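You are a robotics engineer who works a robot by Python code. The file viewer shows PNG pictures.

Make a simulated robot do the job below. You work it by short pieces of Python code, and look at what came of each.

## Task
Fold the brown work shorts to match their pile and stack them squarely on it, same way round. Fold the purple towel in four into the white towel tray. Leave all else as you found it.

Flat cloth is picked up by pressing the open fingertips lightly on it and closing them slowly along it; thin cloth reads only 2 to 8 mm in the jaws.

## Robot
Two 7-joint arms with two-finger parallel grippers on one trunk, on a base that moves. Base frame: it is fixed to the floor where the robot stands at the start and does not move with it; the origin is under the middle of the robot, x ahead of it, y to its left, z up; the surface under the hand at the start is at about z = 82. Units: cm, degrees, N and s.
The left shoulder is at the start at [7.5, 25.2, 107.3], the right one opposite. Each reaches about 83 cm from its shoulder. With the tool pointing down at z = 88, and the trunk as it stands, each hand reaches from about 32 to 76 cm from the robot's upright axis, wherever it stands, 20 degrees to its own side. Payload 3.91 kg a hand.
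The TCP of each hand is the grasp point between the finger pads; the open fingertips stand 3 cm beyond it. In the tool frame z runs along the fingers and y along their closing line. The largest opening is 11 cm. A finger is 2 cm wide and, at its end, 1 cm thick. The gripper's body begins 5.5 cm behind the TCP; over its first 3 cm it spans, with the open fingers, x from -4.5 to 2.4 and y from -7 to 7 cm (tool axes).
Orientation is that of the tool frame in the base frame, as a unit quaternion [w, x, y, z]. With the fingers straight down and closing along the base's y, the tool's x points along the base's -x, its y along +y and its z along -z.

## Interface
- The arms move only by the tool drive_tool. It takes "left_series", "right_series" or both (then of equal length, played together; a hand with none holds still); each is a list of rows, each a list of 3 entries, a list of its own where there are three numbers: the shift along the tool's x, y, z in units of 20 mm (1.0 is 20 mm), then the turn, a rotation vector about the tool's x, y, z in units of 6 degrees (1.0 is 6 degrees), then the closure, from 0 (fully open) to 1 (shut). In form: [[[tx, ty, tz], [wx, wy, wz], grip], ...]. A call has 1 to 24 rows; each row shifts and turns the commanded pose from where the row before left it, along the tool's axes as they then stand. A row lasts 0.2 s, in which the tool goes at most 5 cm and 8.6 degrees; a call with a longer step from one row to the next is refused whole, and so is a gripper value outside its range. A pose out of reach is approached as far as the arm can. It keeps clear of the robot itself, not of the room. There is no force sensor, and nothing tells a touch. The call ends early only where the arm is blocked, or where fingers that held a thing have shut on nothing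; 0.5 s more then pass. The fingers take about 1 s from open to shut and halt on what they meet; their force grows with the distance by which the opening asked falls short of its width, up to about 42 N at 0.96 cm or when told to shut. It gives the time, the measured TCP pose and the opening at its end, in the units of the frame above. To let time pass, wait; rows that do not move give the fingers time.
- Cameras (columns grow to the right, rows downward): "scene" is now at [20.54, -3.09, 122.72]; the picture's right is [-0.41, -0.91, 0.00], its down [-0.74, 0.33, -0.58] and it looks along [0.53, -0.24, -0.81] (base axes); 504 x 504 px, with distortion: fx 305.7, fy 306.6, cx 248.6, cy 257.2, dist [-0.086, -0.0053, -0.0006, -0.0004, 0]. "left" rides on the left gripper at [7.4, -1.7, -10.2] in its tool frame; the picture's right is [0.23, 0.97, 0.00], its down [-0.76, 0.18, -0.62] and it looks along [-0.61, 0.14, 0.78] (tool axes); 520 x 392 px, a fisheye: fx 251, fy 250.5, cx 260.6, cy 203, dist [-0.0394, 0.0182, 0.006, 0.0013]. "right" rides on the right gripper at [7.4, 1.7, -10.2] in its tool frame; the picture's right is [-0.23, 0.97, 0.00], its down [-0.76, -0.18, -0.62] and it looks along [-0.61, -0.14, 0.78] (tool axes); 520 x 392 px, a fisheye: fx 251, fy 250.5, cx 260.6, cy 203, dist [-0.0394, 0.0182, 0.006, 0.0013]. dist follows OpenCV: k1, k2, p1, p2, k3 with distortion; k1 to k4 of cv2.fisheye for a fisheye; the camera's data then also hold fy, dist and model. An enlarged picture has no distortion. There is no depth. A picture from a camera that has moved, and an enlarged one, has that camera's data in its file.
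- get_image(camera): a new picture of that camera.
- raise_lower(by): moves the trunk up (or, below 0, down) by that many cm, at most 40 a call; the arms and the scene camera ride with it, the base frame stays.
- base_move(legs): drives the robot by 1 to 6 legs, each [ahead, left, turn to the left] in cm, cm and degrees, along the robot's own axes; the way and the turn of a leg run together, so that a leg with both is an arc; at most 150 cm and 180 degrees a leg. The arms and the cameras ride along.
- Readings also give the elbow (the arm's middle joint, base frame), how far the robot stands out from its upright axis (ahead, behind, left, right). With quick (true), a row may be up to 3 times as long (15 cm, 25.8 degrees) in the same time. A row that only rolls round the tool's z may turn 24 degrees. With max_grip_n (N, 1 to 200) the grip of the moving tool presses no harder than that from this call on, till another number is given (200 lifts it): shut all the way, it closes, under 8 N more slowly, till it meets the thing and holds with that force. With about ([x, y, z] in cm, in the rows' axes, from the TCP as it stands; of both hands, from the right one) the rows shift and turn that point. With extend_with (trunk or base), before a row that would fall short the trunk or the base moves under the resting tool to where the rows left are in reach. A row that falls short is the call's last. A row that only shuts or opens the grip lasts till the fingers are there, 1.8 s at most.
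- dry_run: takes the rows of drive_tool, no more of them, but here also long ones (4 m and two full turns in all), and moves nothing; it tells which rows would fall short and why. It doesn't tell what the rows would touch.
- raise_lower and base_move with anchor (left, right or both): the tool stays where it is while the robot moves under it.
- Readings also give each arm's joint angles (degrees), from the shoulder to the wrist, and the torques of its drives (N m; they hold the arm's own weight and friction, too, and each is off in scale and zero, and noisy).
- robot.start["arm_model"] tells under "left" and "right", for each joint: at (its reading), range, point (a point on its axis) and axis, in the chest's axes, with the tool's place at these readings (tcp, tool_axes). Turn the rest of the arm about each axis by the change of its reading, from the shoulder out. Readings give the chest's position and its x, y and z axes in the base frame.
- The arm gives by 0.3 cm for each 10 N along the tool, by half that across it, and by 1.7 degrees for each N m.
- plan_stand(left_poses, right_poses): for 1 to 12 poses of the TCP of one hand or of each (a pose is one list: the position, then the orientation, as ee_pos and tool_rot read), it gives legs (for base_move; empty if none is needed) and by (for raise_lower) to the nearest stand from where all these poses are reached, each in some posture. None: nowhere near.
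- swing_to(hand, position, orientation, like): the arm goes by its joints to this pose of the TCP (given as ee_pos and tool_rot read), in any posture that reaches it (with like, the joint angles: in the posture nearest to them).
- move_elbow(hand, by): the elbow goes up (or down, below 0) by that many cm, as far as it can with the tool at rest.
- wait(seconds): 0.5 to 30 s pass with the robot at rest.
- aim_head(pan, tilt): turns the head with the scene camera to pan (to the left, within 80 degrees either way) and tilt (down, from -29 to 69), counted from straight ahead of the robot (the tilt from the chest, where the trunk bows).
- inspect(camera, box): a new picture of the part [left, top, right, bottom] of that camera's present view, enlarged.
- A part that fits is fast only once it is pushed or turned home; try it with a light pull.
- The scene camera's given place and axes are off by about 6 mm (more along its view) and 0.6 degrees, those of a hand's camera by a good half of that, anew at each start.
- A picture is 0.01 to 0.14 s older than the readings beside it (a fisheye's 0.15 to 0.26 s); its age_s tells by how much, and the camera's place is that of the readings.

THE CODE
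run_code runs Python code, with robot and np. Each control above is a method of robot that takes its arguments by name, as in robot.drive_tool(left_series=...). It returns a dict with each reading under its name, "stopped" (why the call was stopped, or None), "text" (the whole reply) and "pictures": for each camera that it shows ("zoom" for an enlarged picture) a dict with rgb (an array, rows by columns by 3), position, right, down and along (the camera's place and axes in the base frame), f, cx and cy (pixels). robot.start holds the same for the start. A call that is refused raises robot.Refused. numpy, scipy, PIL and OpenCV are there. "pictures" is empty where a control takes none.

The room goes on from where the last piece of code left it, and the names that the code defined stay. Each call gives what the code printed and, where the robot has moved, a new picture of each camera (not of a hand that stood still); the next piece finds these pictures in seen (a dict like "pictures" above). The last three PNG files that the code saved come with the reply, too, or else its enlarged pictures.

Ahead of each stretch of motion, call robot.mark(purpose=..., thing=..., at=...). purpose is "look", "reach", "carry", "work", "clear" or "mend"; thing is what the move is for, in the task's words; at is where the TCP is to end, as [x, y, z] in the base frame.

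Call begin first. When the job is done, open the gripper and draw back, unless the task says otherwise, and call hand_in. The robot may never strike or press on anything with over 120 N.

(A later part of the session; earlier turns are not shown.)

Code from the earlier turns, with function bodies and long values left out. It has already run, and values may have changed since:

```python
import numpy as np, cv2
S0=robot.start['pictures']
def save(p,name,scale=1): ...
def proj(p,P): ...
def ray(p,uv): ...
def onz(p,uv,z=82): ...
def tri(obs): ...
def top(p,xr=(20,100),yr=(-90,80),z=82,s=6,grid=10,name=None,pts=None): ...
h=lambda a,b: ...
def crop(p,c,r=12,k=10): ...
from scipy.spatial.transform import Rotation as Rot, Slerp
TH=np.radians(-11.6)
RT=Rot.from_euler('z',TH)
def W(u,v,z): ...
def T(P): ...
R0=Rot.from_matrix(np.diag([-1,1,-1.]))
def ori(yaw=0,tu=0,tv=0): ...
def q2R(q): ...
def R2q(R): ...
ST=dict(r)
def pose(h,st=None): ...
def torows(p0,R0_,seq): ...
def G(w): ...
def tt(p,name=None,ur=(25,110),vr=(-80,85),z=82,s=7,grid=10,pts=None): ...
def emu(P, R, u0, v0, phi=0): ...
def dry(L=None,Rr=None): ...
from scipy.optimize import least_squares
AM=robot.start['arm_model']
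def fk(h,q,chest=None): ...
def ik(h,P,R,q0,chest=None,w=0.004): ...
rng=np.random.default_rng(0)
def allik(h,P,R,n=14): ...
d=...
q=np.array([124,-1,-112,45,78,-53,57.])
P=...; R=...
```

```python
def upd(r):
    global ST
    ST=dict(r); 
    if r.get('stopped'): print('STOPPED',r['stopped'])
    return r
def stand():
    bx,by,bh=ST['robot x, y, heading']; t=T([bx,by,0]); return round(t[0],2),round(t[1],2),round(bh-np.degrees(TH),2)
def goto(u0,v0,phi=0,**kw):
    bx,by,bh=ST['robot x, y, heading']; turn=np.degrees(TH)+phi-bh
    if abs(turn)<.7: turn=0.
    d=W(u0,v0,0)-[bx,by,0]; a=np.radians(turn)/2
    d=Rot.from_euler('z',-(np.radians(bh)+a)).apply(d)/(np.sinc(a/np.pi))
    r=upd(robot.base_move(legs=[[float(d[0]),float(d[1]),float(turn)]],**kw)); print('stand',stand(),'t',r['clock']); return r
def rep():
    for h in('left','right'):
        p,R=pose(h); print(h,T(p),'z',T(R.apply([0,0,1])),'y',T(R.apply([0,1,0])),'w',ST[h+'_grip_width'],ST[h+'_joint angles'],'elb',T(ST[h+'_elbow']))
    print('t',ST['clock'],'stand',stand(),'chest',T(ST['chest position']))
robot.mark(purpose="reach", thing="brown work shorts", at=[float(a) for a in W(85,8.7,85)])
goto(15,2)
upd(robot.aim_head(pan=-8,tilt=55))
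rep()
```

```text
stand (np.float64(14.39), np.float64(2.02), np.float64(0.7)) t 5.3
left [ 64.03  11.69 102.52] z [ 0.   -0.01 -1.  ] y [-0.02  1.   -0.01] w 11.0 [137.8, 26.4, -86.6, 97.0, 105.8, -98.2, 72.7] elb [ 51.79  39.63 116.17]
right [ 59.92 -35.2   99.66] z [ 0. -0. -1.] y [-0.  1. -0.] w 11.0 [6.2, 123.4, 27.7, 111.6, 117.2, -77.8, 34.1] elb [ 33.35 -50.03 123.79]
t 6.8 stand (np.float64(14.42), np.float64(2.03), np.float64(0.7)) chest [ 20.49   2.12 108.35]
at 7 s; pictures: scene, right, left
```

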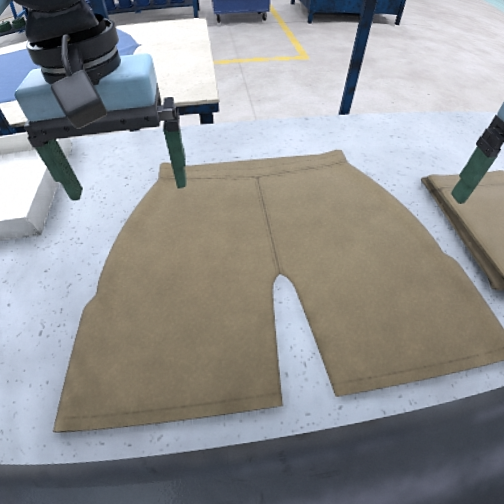

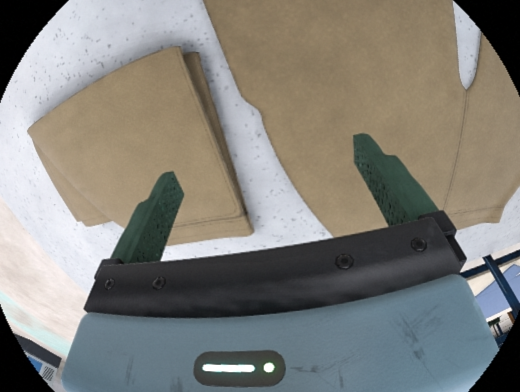

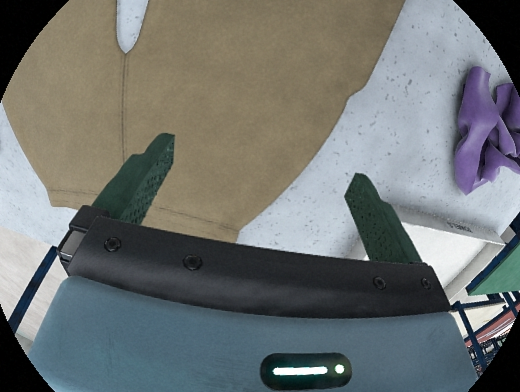

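```python
S3=dict(seen)
a=tt(S3['scene'],ur=(30,100),vr=(-80,40),s=10,grid=5,z=82.2)
save(a,'a.png')
b=tt(S3['right'],ur=(45,85),vr=(-80,-25),s=14,grid=5,z=84)
b2=tt(S3['right'],ur=(45,85),vr=(-80,-25),s=14,grid=5,z=82.3)
save(np.hstack([b,b2]),'b.png')
Zw=robot.inspect(camera='scene',box=[130,120,370,300])['pictures']['zoom'];save(Zw,'c.png',2)
print(T(onz(S3['scene'],[(54,432),(283,405),(335,395),(280,273),(161,164),(342,150),(258,176)],82.2)))
for n,o in dict(nr=[(S0['right'],(12,145)),(S3['right'],(27,130))],nl=[(S0['right'],(139,115)),(S3['right'],(180,46))],cr=[(S0['left'],(74,131)),(S3['left'],(127,53))]).items():
    X,e=tri(o);print(n,T(X),e)
```

```text
[[ 41.21  24.38  82.2 ]
 [ 41.3   -3.87  82.2 ]
 [ 41.47 -10.56  82.2 ]
 [ 60.13  -7.11  82.2 ]
 [ 89.71  12.26  82.2 ]
 [ 89.33 -26.83  82.2 ]
 [ 83.04  -7.19  82.2 ]]
nr [ 51.2  -68.63  84.44] [0.11, 0.11]
nl [ 51.26 -41.26  84.77] [0.07, 0.07]
cr [60.76 -6.33 82.8 ] [0.03, 0.03]
at 7 s; pictures: a.png, b.png, c.png
```

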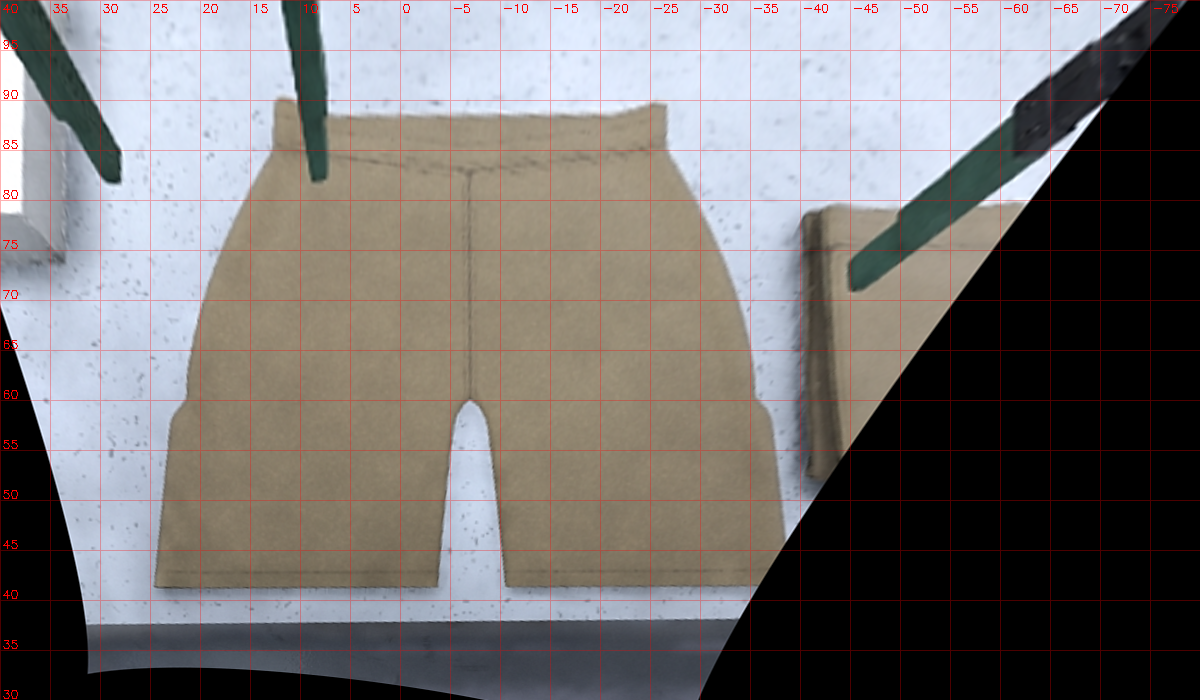

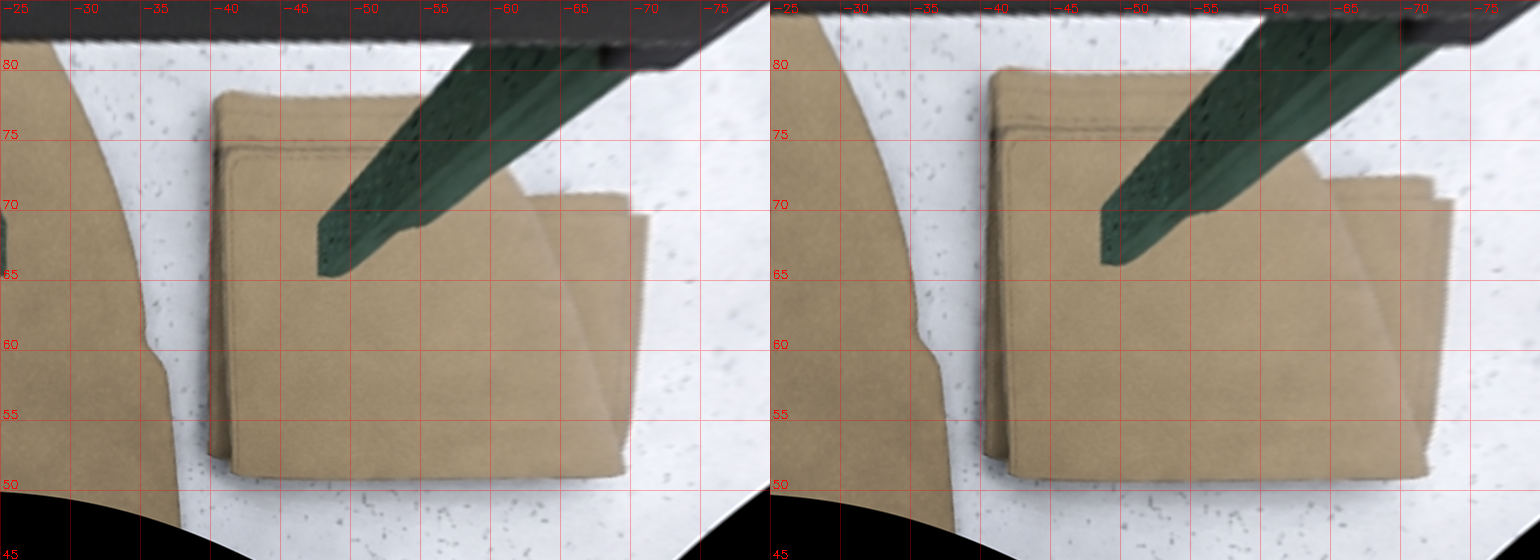

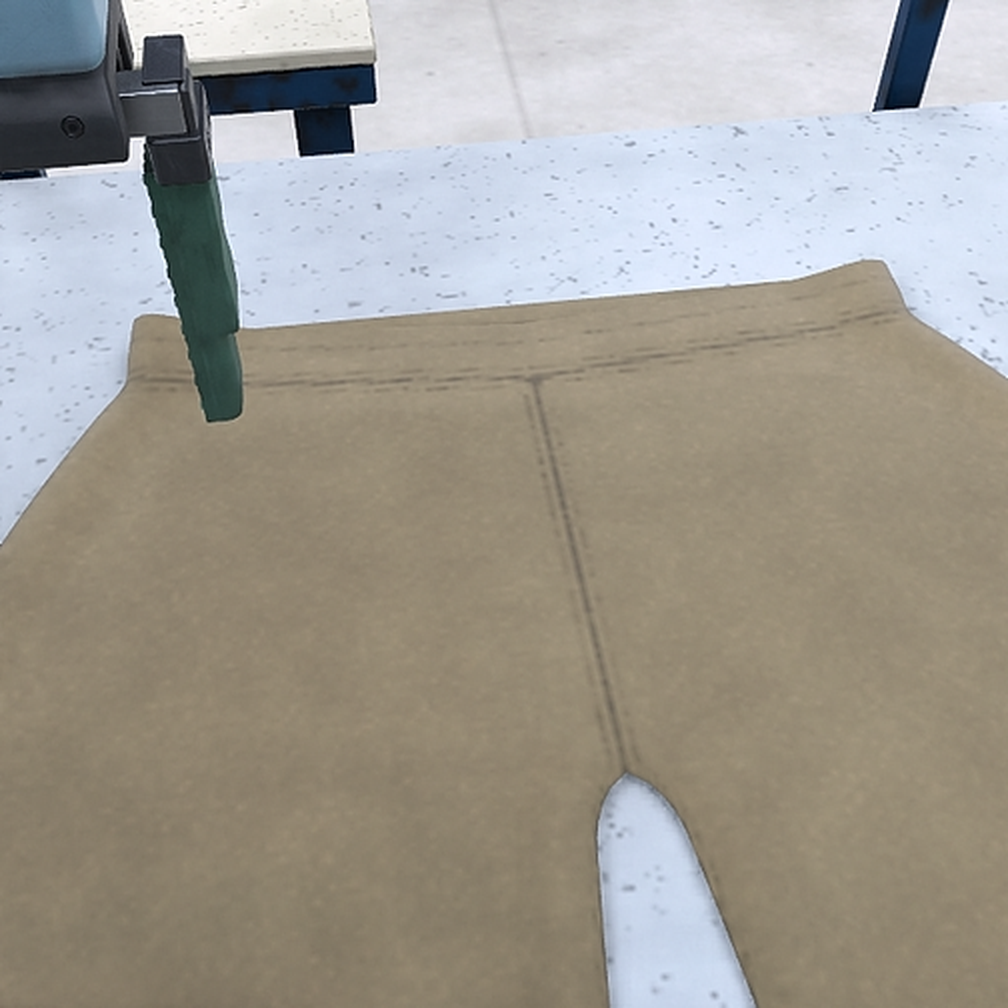

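```python
from scipy.interpolate import PchipInterpolator
CMD={}
def tip(h):
    p,R=pose(h); return T(p+3*R.apply([0,0,1]))
def wp(u,v,z,yaw=0,tu=0,tv=0,w=None):
    return (np.array([u,v,z],float),ori(yaw,tu,tv),w)
WID={'left':11.,'right':11.}
def start_of(h,cmd):
    p,R=CMD[h] if (cmd and h in CMD) else pose(h); return p,R
def need(h,wps,cmd,v,om):
    p,R=start_of(h,cmd); t=T(p+3*R.apply([0,0,1])); out=[]
    for P,R1,w in wps:
        out.append(max(np.linalg.norm(P-t)/v,np.degrees((R1*R.inv()).magnitude())/om,1e-3)); t,R=P,R1
    return np.array(out)
def build(left=None,right=None,v=3.0,om=6.,n=None,cmd=False,ease=True):
    H={h:w for h,w in(('left',left),('right',right)) if w}
    N={h:need(h,w,cmd,v,om) for h,w in H.items()}
    if len(H)==2 and len(left)==len(right):
        m=np.maximum(N['left'],N['right']); N={'left':m,'right':m}
    tot=max(x.sum() for x in N.values())
    n=n or int(np.ceil(tot+(1 if ease else 0)))
    wt=np.ones(n)
    if ease and n>=3: wt[0]=.55; wt[-1]=.45
    s=np.cumsum(wt)/wt.sum(); out={}
    for h,wps in H.items():
        p,R=start_of(h,cmd); k=np.r_[0,np.cumsum(N[h])]; k/=k[-1]
        Ps=np.array([T(p+3*R.apply([0,0,1]))]+[w[0] for w in wps]); ws=[WID[h]]
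        for w in wps: ws.append(ws[-1] if w[2] is None else w[2])
        s=np.clip(s,0,1); Pi=PchipInterpolator(k,Ps)(s); Ri=Slerp(k,Rot.concatenate([R]+[w[1] for w in wps]))(s); wi=np.interp(s,k,ws)
        seq=[(RT.apply(Pi[i])-3*Ri[i].apply([0,0,1]),Ri[i],G(wi[i])) for i in range(n)]
        out[h]=(torows(p,R,seq),seq[-1],ws[-1])
    return out
def go(left=None,right=None,test=False,v=3.0,om=6.,n=None,cmd=False,ease=True,quiet=False,**kw):
    B=build(left,right,v,om,n,cmd,ease); n=len(list(B.values())[0][0])
    if n>24 and not test: raise ValueError('too many rows %d'%n)
    args={h+'_series':b[0] for h,b in B.items()}
    if test:
        if n>24:
            B=build(left,right,v,om,24,cmd,ease); args={h+'_series':b[0] for h,b in B.items()}
        d=robot.dry_run(**args); print('DRY',n,d['text']); return d
    r=upd(robot.drive_tool(**args,**kw))
    for h,b in B.items():
        CMD[h]=b[1][:2]; WID[h]=b[2]
        if not quiet: print(h,'rows',n,'tip',tip(h),'err',T(pose(h)[0]-CMD[h][0]),'ang',round(np.degrees((pose(h)[1]*CMD[h][1].inv()).magnitude()),1),'w',ST[h+'_grip_width'],'q',ST[h+'_joint angles'],'tq',ST[h+'_joint torques'])
    return r
def tcp(w): return RT.apply(w[0])-3*w[1].apply([0,0,1])
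def mark(purpose,thing,w): robot.mark(purpose=purpose,thing=thing,at=[round(float(a),1) for a in tcp(w)])
SH="brown work shorts"
L=[wp(44.3,20.3,87,0,-20,0,6.2)]
go(left=L,test=True)
wR=wp(85.5,8.6,88,0,32,0)
qq,e=ik('right',tcp(wR),wR[1],np.array([124,-1,-112,45,78,-53,57.])); print(qq,e,T(fk('right',qq)[2][3]))
w2=wp(85.5,8.6,82,0,32,0); print(ik('right',tcp(w2),w2[1],qq))
```

```text
DRY 10 every row is in reach
[ 130.21   -8.58 -109.76   50.57   80.83  -63.71   65.71] 0.0009169905818598626 [ 54.58 -15.09 111.17]
(array([ 124.58,   -9.75, -112.83,   48.64,   77.5 ,  -59.28,   68.03]), np.float64(0.00036085765935651396))
at 7 s; pictures: scene
```

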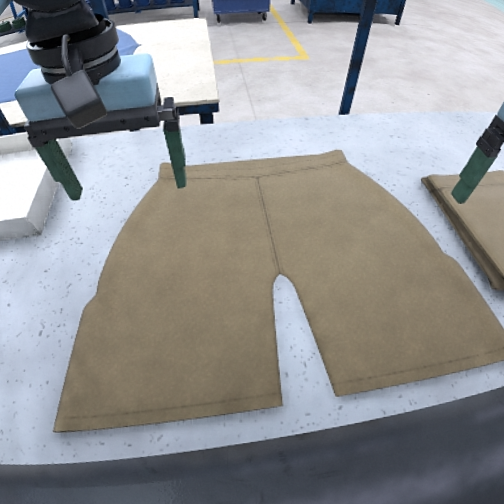

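```python
mark("reach",SH,wp(44.3,20.3,82,0,-20))
go(left=L)
wR=wp(85.0,8.0,91,0,28,0)
qq,e=ik('right',tcp(wR),wR[1],qq)
mark("reach",SH,wp(85.5,8.6,82,0,28))
r=upd(robot.swing_to(hand='right',position=[float(a) for a in tcp(wR)],orientation=R2q(wR[1]),like=[float(a) for a in qq]))
rep()
```

```text
left rows 10 tip [44.29 20.31 86.96] err [-0.    0.01 -0.04] ang 0.2 w 6.1 q [124.4, 48.9, -92.4, 134.0, 111.2, -90.5, 84.6] tq [10.0, -1.49, 6.82, 0.25, 0.49, -0.3, 0.21]
left [45.37 20.32 89.87] z [-0.34  0.   -0.94] y [-0.  1.  0.] w 6.1 [124.6, 48.9, -92.3, 133.9, 111.4, -90.6, 84.6] elb [ 46.08  50.61 108.39]
right [83.65  8.03 93.7 ] z [ 0.47 -0.01 -0.88] y [ 0.  1. -0.] w 11.0 [130.5, -8.1, -102.1, 47.6, 81.4, -71.0, 59.6] elb [ 54.6  -15.23 111.69]
t 15.2 stand (np.float64(14.43), np.float64(2.02), np.float64(0.7)) chest [ 20.5    2.13 108.29]
at 15 s; pictures: scene, right, left
```

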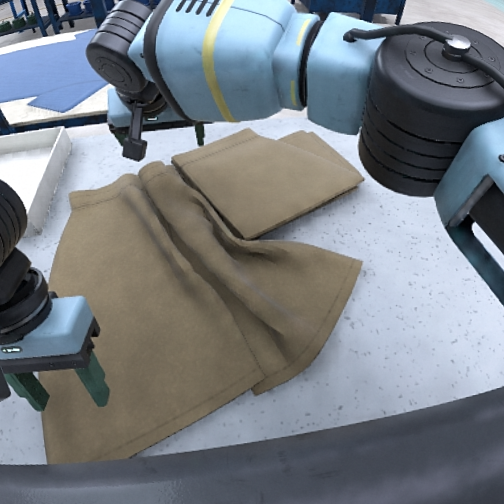

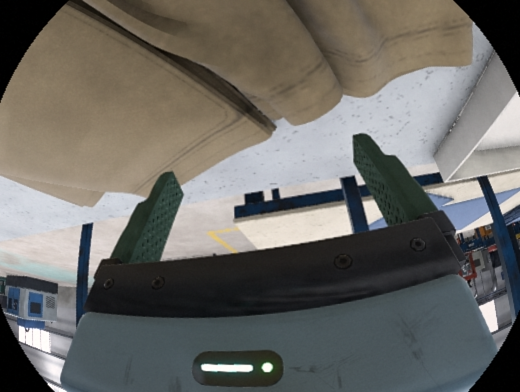

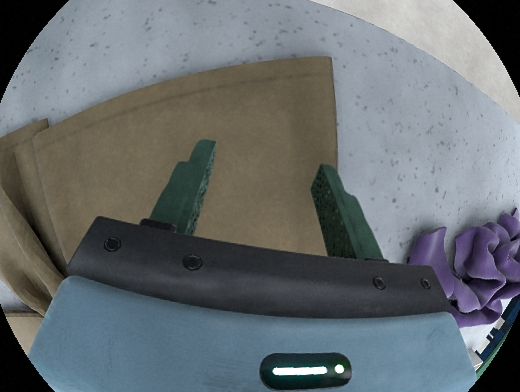

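```python
print(r['text'])
S4=dict(seen)
a=tt(S4['scene'],ur=(30,105),vr=(-60,45),s=10,grid=5,z=82.2)
b=tt(S4['scene'],ur=(30,105),vr=(-60,45),s=10,grid=5,z=84.6)
save(np.vstack([a,b]),'a.png')
Zp=robot.inspect(camera='scene',box=[130,100,380,350])['pictures']['zoom'];save(Zp,'c.png',2)
b=tt(S4['right'],ur=(60,105),vr=(-45,45),s=12,grid=5,z=84.5)
save(b,'b.png')
```

```text
clock: 15.2
left_ee_pos: [48.53, 10.78, 89.87]
left_tool_rot: [-0.174, 0.099, 0.98, 0.018]
left_grip_width: 6.1
left_joint angles: [124.6, 48.9, -92.3, 133.9, 111.4, -90.6, 84.6]
left_joint torques: [9.41, -1.06, 6.3, 0.19, 0.43, -0.21, 0.27]
left_elbow: [55.32, 40.31, 108.39]
right_ee_pos: [83.56, -8.96, 93.7]
right_tool_rot: [0.241, 0.099, 0.965, -0.027]
right_grip_width: 11.0
right_joint angles: [130.5, -8.1, -102.1, 47.6, 81.4, -71.0, 59.6]
right_joint torques: [20.75, 2.1, 6.12, -1.82, -0.41, 0.27, 0.15]
right_elbow: [50.42, -25.9, 111.69]
trunk travel left (down, up): [-33.6, 17.8]
robot x, y, heading: [14.54, -0.92, -10.9]
stands out: [70.0, 31.0, 55.0, 32.0]
chest position: [20.51, -2.04, 108.29]
chest axes: [[0.8352, -0.1658, -0.5243], [0.1947, 0.9809, 0.0], [0.5143, -0.1021, 0.8515]]
head pan, tilt: [-8.1, 55.0]
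at 15 s; pictures: a.png, c.png, b.png
```

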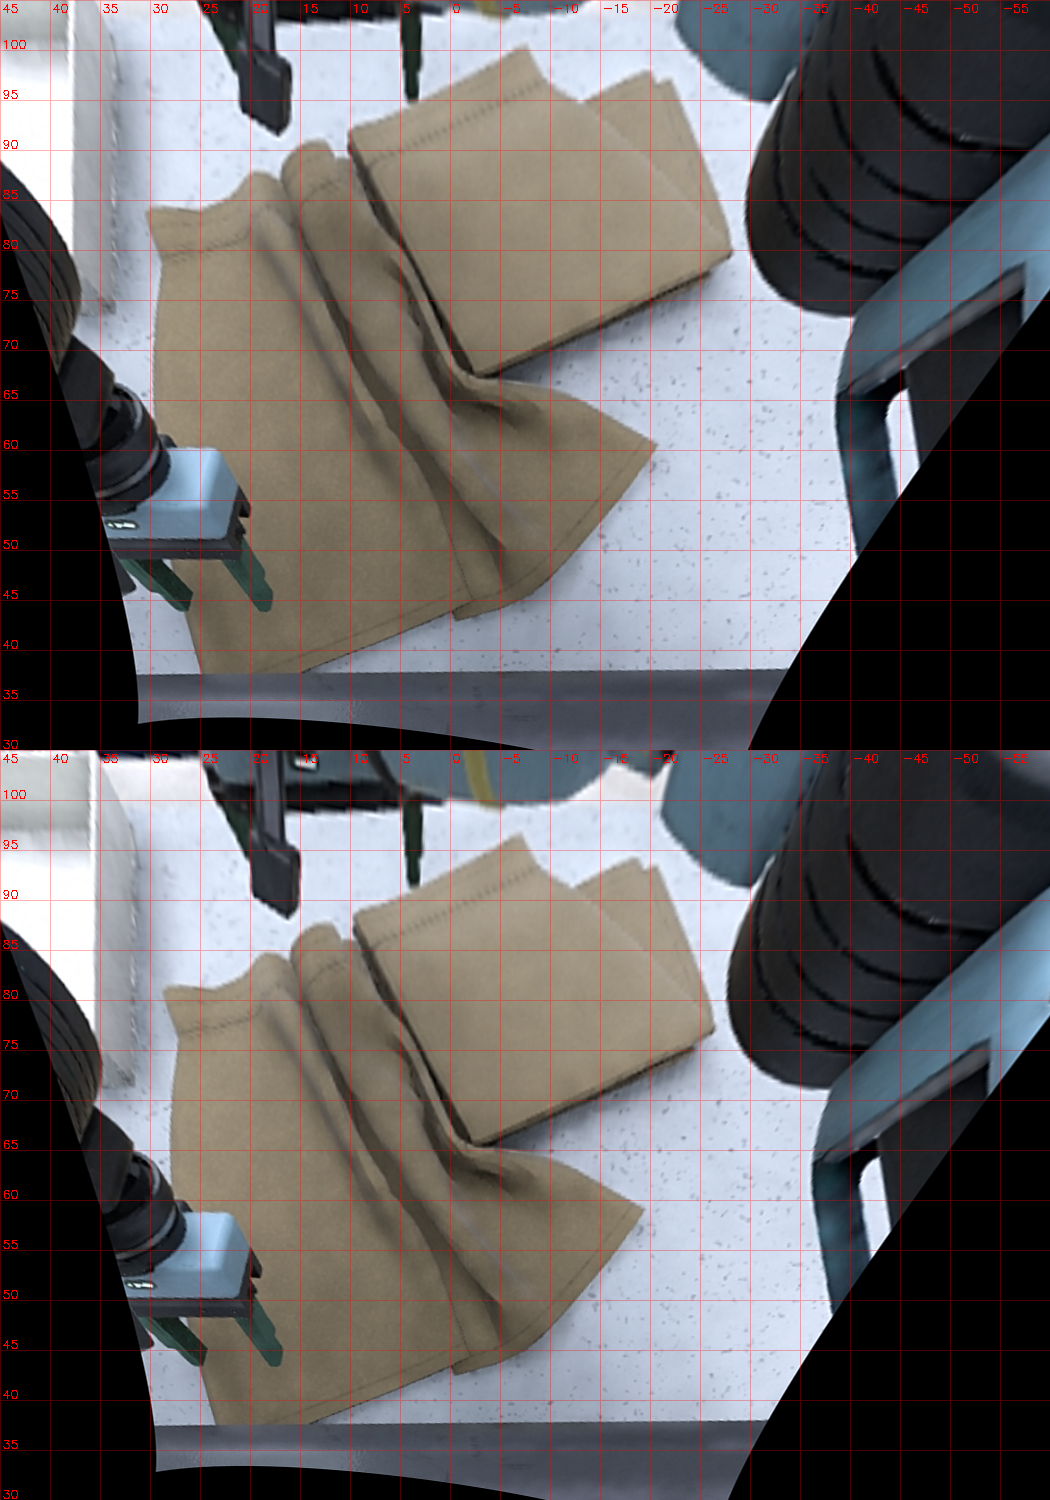

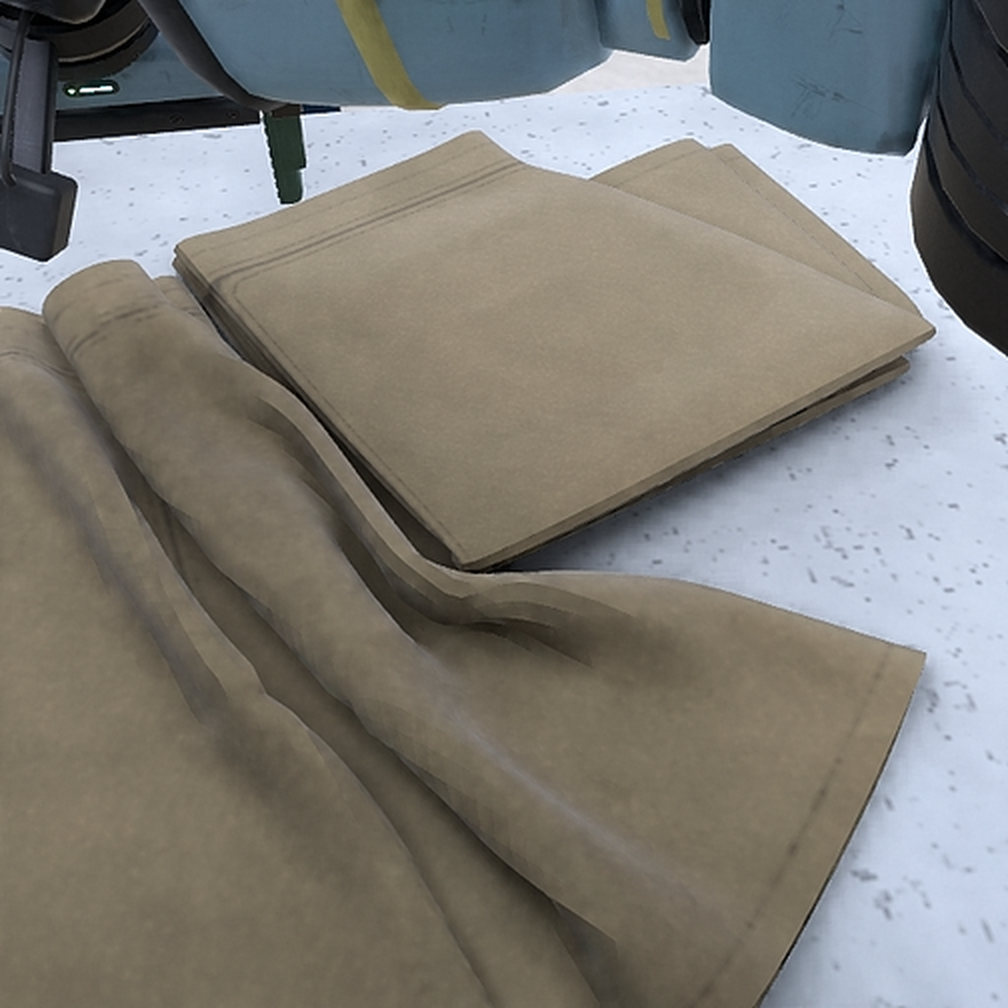

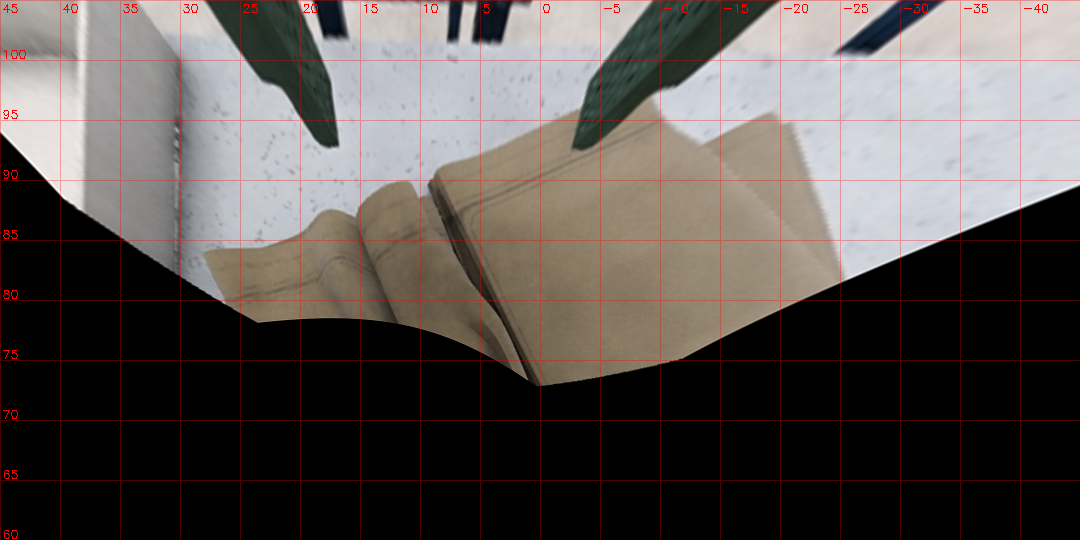

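```python
def wq(u,v,z,yaw=0,tilt=0,w=None):
    return (np.array([u,v,z],float),RT*Rot.from_euler('z',yaw,degrees=True)*Rot.from_euler('y',-tilt,degrees=True)*R0,w)
PILE0=dict(nl=(51.25,-41.3),nr=(51.2,-68.6),fl=(77,-40.5))
print(T(onz(Zp,[(232,281),(467,166),(88,124),(236,66)],84.4)))
X,e=tri([(Zp,(88.5,123.5)),(S4['right'],(273,127))]);print(T(X),e)
PL="pile of shorts"
go(right=[wq(82.3,-9.4,87,25,15),wq(82.3,-9.4,84,25,15),wq(72,-32,84,12,15),wq(63.2,-54.8,84,0,15)],test=True)
q=np.array(ST['right_joint angles'])
for w in [wq(82.3,-9.4,84,25,15),wq(72,-32,84,12,15),wq(63.2,-54.8,84,0,15)]:
    q,e=ik('right',tcp(w),w[1],q); print(q.round(),round(e,2),T(fk('right',q)[2][3]))
mark("mend",PL,wq(82.3,-9.4,84,25,15))
go(right=[wq(82.6,-6,89,21,17),wq(82.3,-9.4,86.8,25,15),wq(82.3,-9.4,85.2,25,15)],v=2.2)
```

```text
[[ 65.99  -2.44  84.4 ]
 [ 76.93 -26.64  84.4 ]
 [ 88.32   9.52  84.4 ]
 [ 96.51  -6.86  84.4 ]]
[88.87  9.29 84.56] [0.46, 0.46]
DRY 25 every row is in reach
[ 125.   22. -100.   70.   90.  -69.   24.] 0.0 [ 54.41 -32.4  108.71]
[ 129.   61. -102.  101.   85.  -70.   30.] 0.0 [ 41.21 -50.61 108.85]
[ 130.   88. -102.   96.   88.  -72.    9.] 0.0 [ 26.74 -56.19 107.21]
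right rows 11 tip [82.3  -9.46 85.1 ] err [ 0.   -0.07 -0.1 ] ang 0.4 w 11.0 q [126.0, 22.0, -99.6, 70.0, 90.6, -70.0, 23.7] tq [21.13, 0.07, 7.96, -0.8, 0.06, 0.33, 0.15]
at 18 s; pictures: scene, right
```

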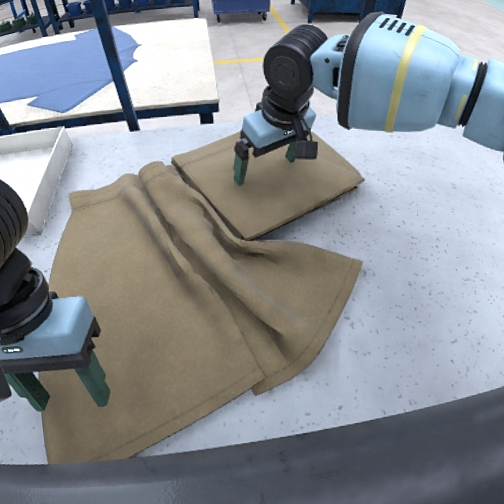

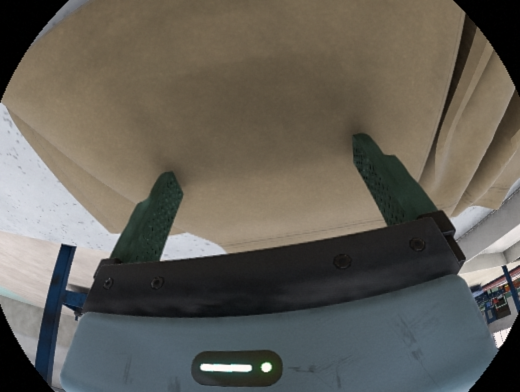

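```python
def jac(h,q):
    J=np.zeros((3,7));p0=fk(h,q)[0]
    for i in range(7):
        d=np.zeros(7);d[i]=.01;J[:,i]=(fk(h,q+d)[0]-p0)/np.radians(.01)/100
    return J
def force(h,t0):
    q=np.array(ST[h+'_joint angles']);dt=np.array(ST[h+'_joint torques'])-t0
    return T(-np.linalg.lstsq(jac(h,q).T,dt,rcond=None)[0])
t0=np.array(ST['right_joint torques'])
go(right=[wq(82.3,-9.4,84.2,25,15)],n=2,cmd=True)
print(force('right',t0))
```

```text
right rows 2 tip [82.27 -9.42 84.93] err [-0.05 -0.02  0.72] ang 0.5 w 11.0 q [125.6, 22.0, -99.6, 70.1, 90.1, -69.6, 23.9] tq [13.12, 0.29, 3.73, 0.18, 0.34, 0.18, 0.17]
[ 0.17 -0.02 13.15]
at 19 s; pictures: scene
```

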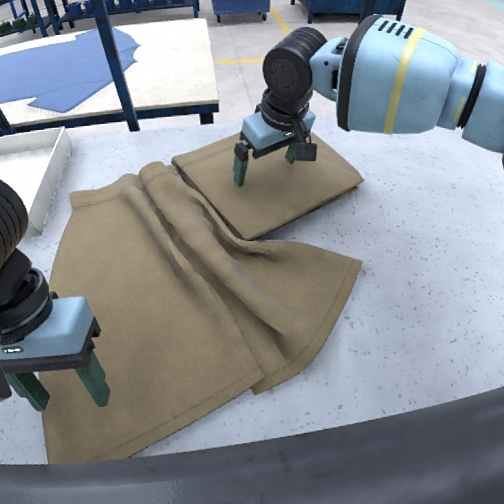

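```python
mark("mend",PL,wq(63.2,-54.8,84.2,0,15))
go(right=[wq(79.5,-18.5,84.2,20,15)],v=1.6,cmd=True)
print(force('right',t0))
```

```text
right rows 7 tip [ 79.62 -18.09  84.84] err [0.1  0.38 0.63] ang 1.1 w 10.98 q [127.1, 36.6, -100.8, 83.2, 88.4, -69.0, 27.0] tq [12.23, 2.93, 2.22, -1.51, -0.19, -1.3, 0.34]
[ 0.82  5.08 14.55]
at 20 s; pictures: scene, right
```

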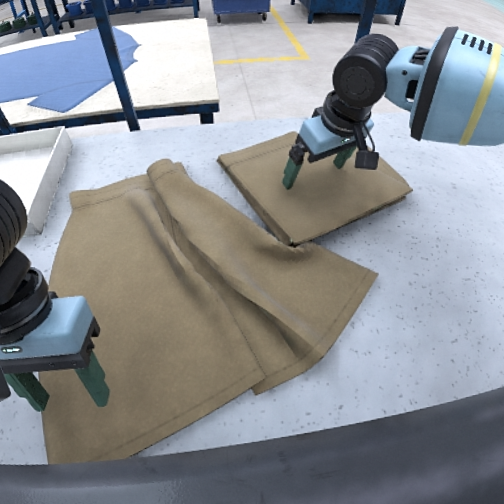

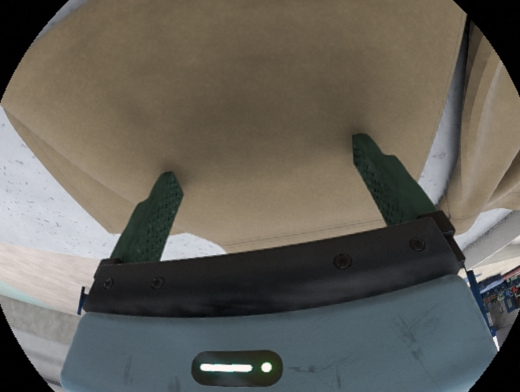

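```python
S5=dict(seen)
Zp=robot.inspect(camera='scene',box=[220,170,390,320])['pictures']['zoom'];save(Zp,'c.png',2)
a=tt(S5['scene'],ur=(30,105),vr=(-60,45),s=10,grid=5,z=82.5,name='a.png')
```

```text
at 21 s; pictures: c.png, a.png
```

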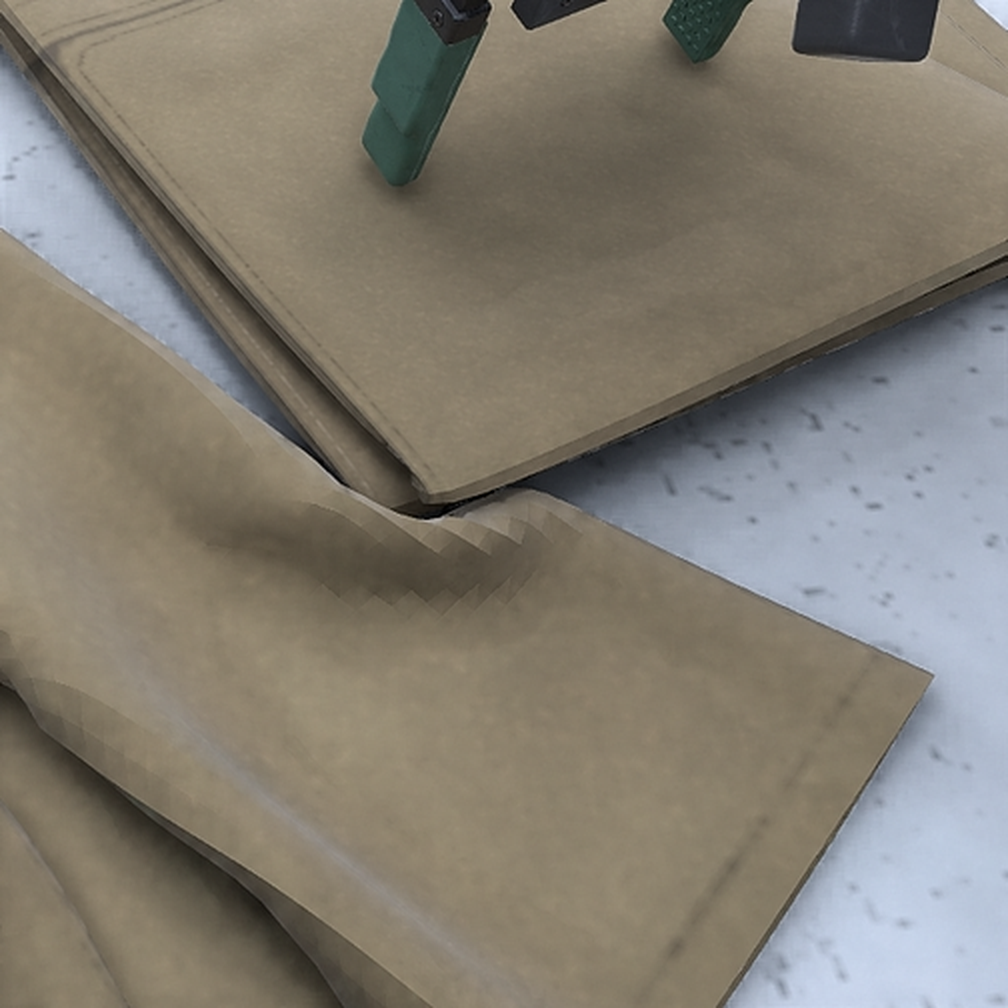

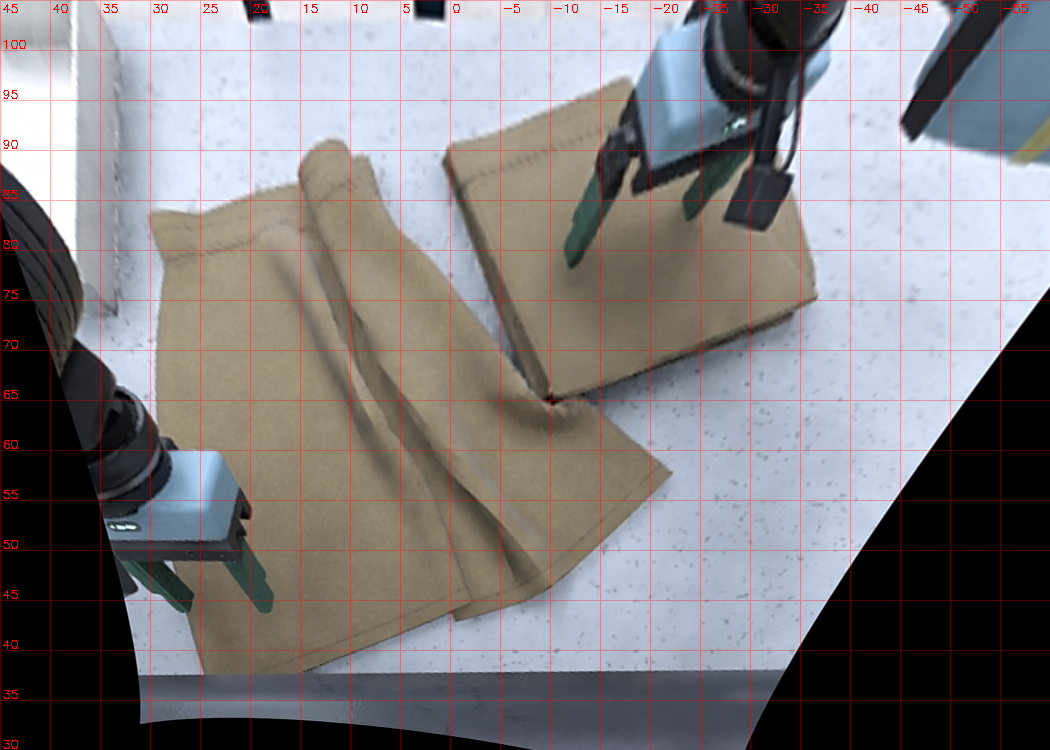

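```python
go(right=[wq(79,-32,84.2,13,15),wq(73,-48,84.2,5,15),wq(63.2,-54.7,84.2,0,15)],v=2.1,cmd=True)
print(force('right',t0))
```

```text
right rows 22 tip [ 63.67 -54.5   84.71] err [0.43 0.18 0.5 ] ang 1.0 w 10.95 q [127.8, 87.7, -98.8, 95.4, 88.3, -71.7, 7.9] tq [2.93, 1.68, 2.51, -0.54, -0.32, -1.55, 0.14]
[ 1.35  0.16 29.43]
at 26 s; pictures: scene, right
```

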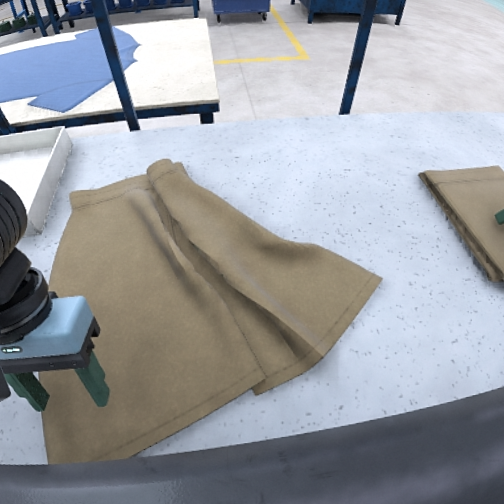

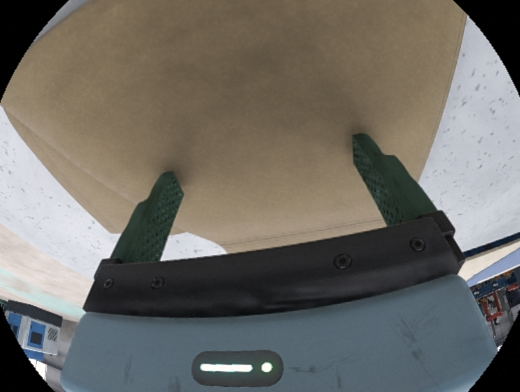

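```python
S6=dict(seen)
a=tt(S3['scene'],ur=(45,85),vr=(-65,-30),s=14,grid=5,z=84.4)
b=tt(S6['scene'],ur=(45,85),vr=(-65,-30),s=14,grid=5,z=84.4)
save(np.hstack([a,b]),'b.png')
a=tt(S6['scene'],ur=(30,100),vr=(-45,40),s=12,grid=5,z=82.3,name='a.png')
Zp=robot.inspect(camera='scene',box=[55,140,255,300])['pictures']['zoom'];save(Zp,'c.png',2)
```

```text
at 26 s; pictures: b.png, a.png, c.png
```

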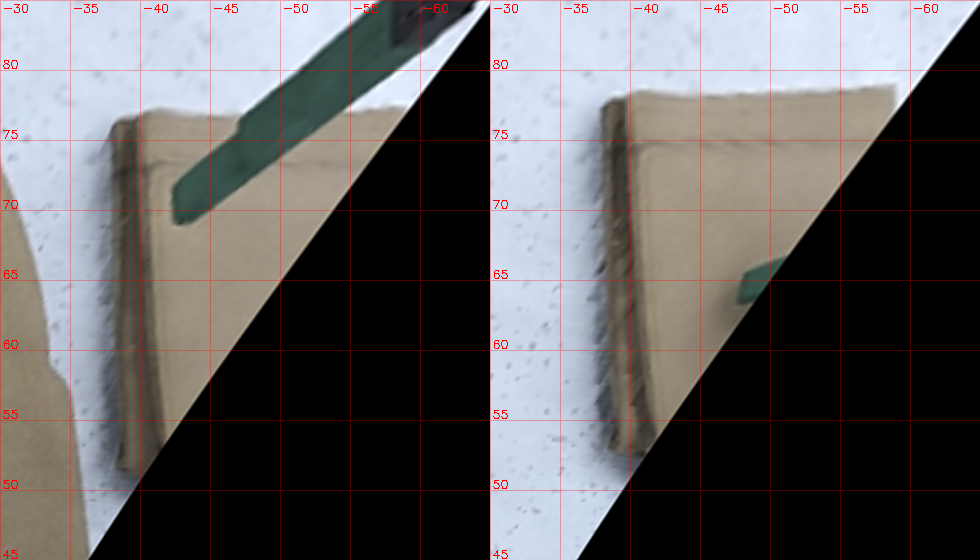

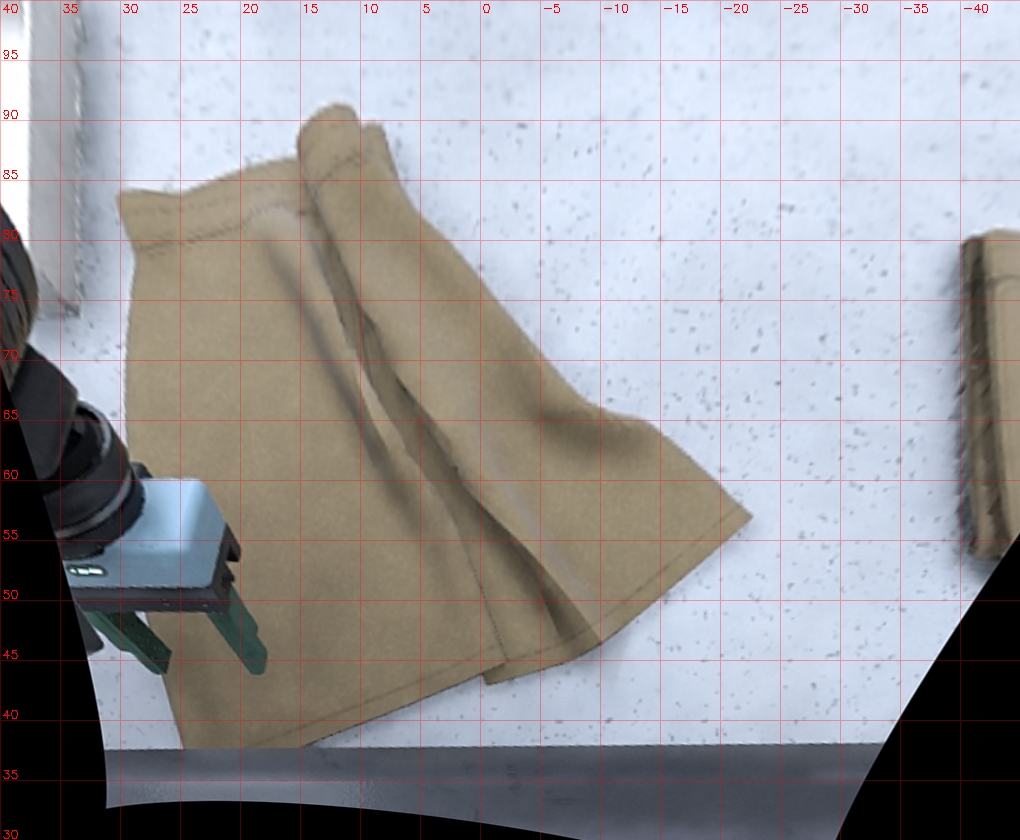

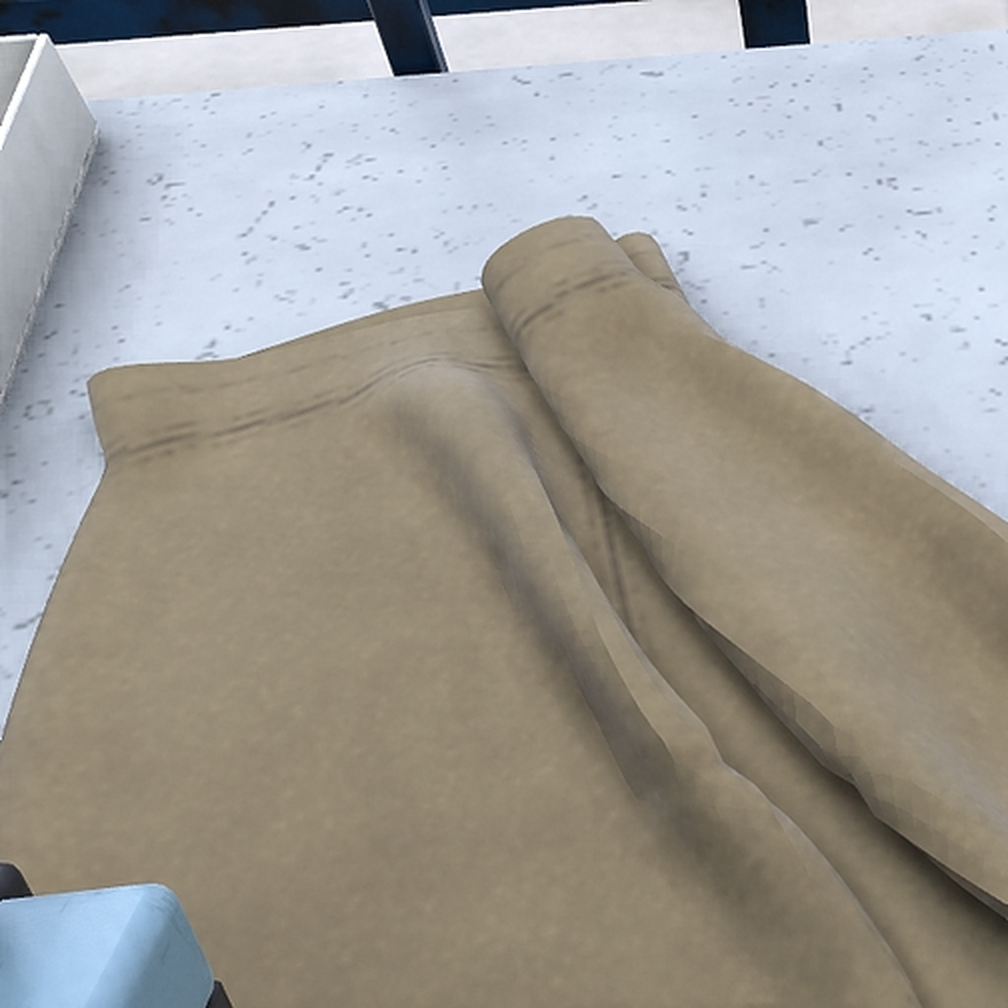

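```python
go(right=[wq(61.8,-55.5,84.2,-.5,15)],n=2,cmd=True,quiet=True)
mark("mend",SH,wq(84,7.5,82,10,25))
Wp=[wq(61.9,-55.3,88.5,0,15,11),wq(70,-32,93,4,20,7),wq(81,-2,92,10,25,2.5),wq(83,5,88.5,10,25,2.0)]
go(right=Wp,cmd=True,v=3.6)
S7=dict(seen)
```

```text
right rows 21 tip [82.91  5.02 88.42] err [-0.08  0.02 -0.08] ang 0.3 w 2.02 q [126.0, 2.9, -95.8, 62.5, 76.8, -71.4, 53.0] tq [20.76, 1.74, 7.17, -0.39, -0.41, 0.38, 0.2]
at 31 s; pictures: scene, right
```

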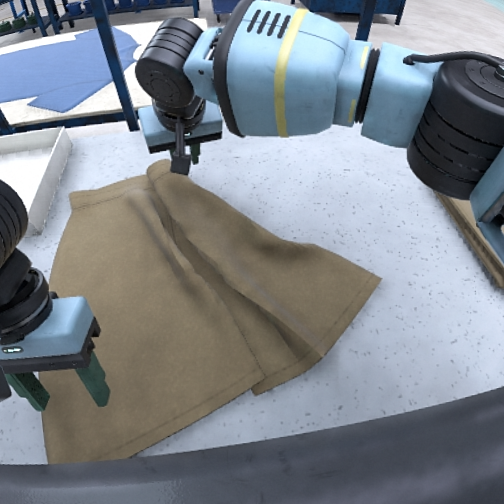

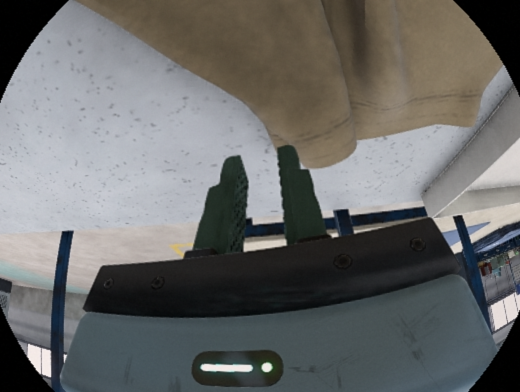

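```python
Zc=robot.inspect(camera='right',box=[210,30,400,200])['pictures']['zoom'];save(Zc,'c.png',2)
a=tt(S7['right'],ur=(70,100),vr=(-10,32),s=20,grid=5,z=82.5);b=tt(S6['scene'],ur=(70,100),vr=(-10,32),s=20,grid=5,z=82.5)
save(np.vstack([a,b]),'a.png')
```

```text
at 31 s; pictures: c.png, a.png
```

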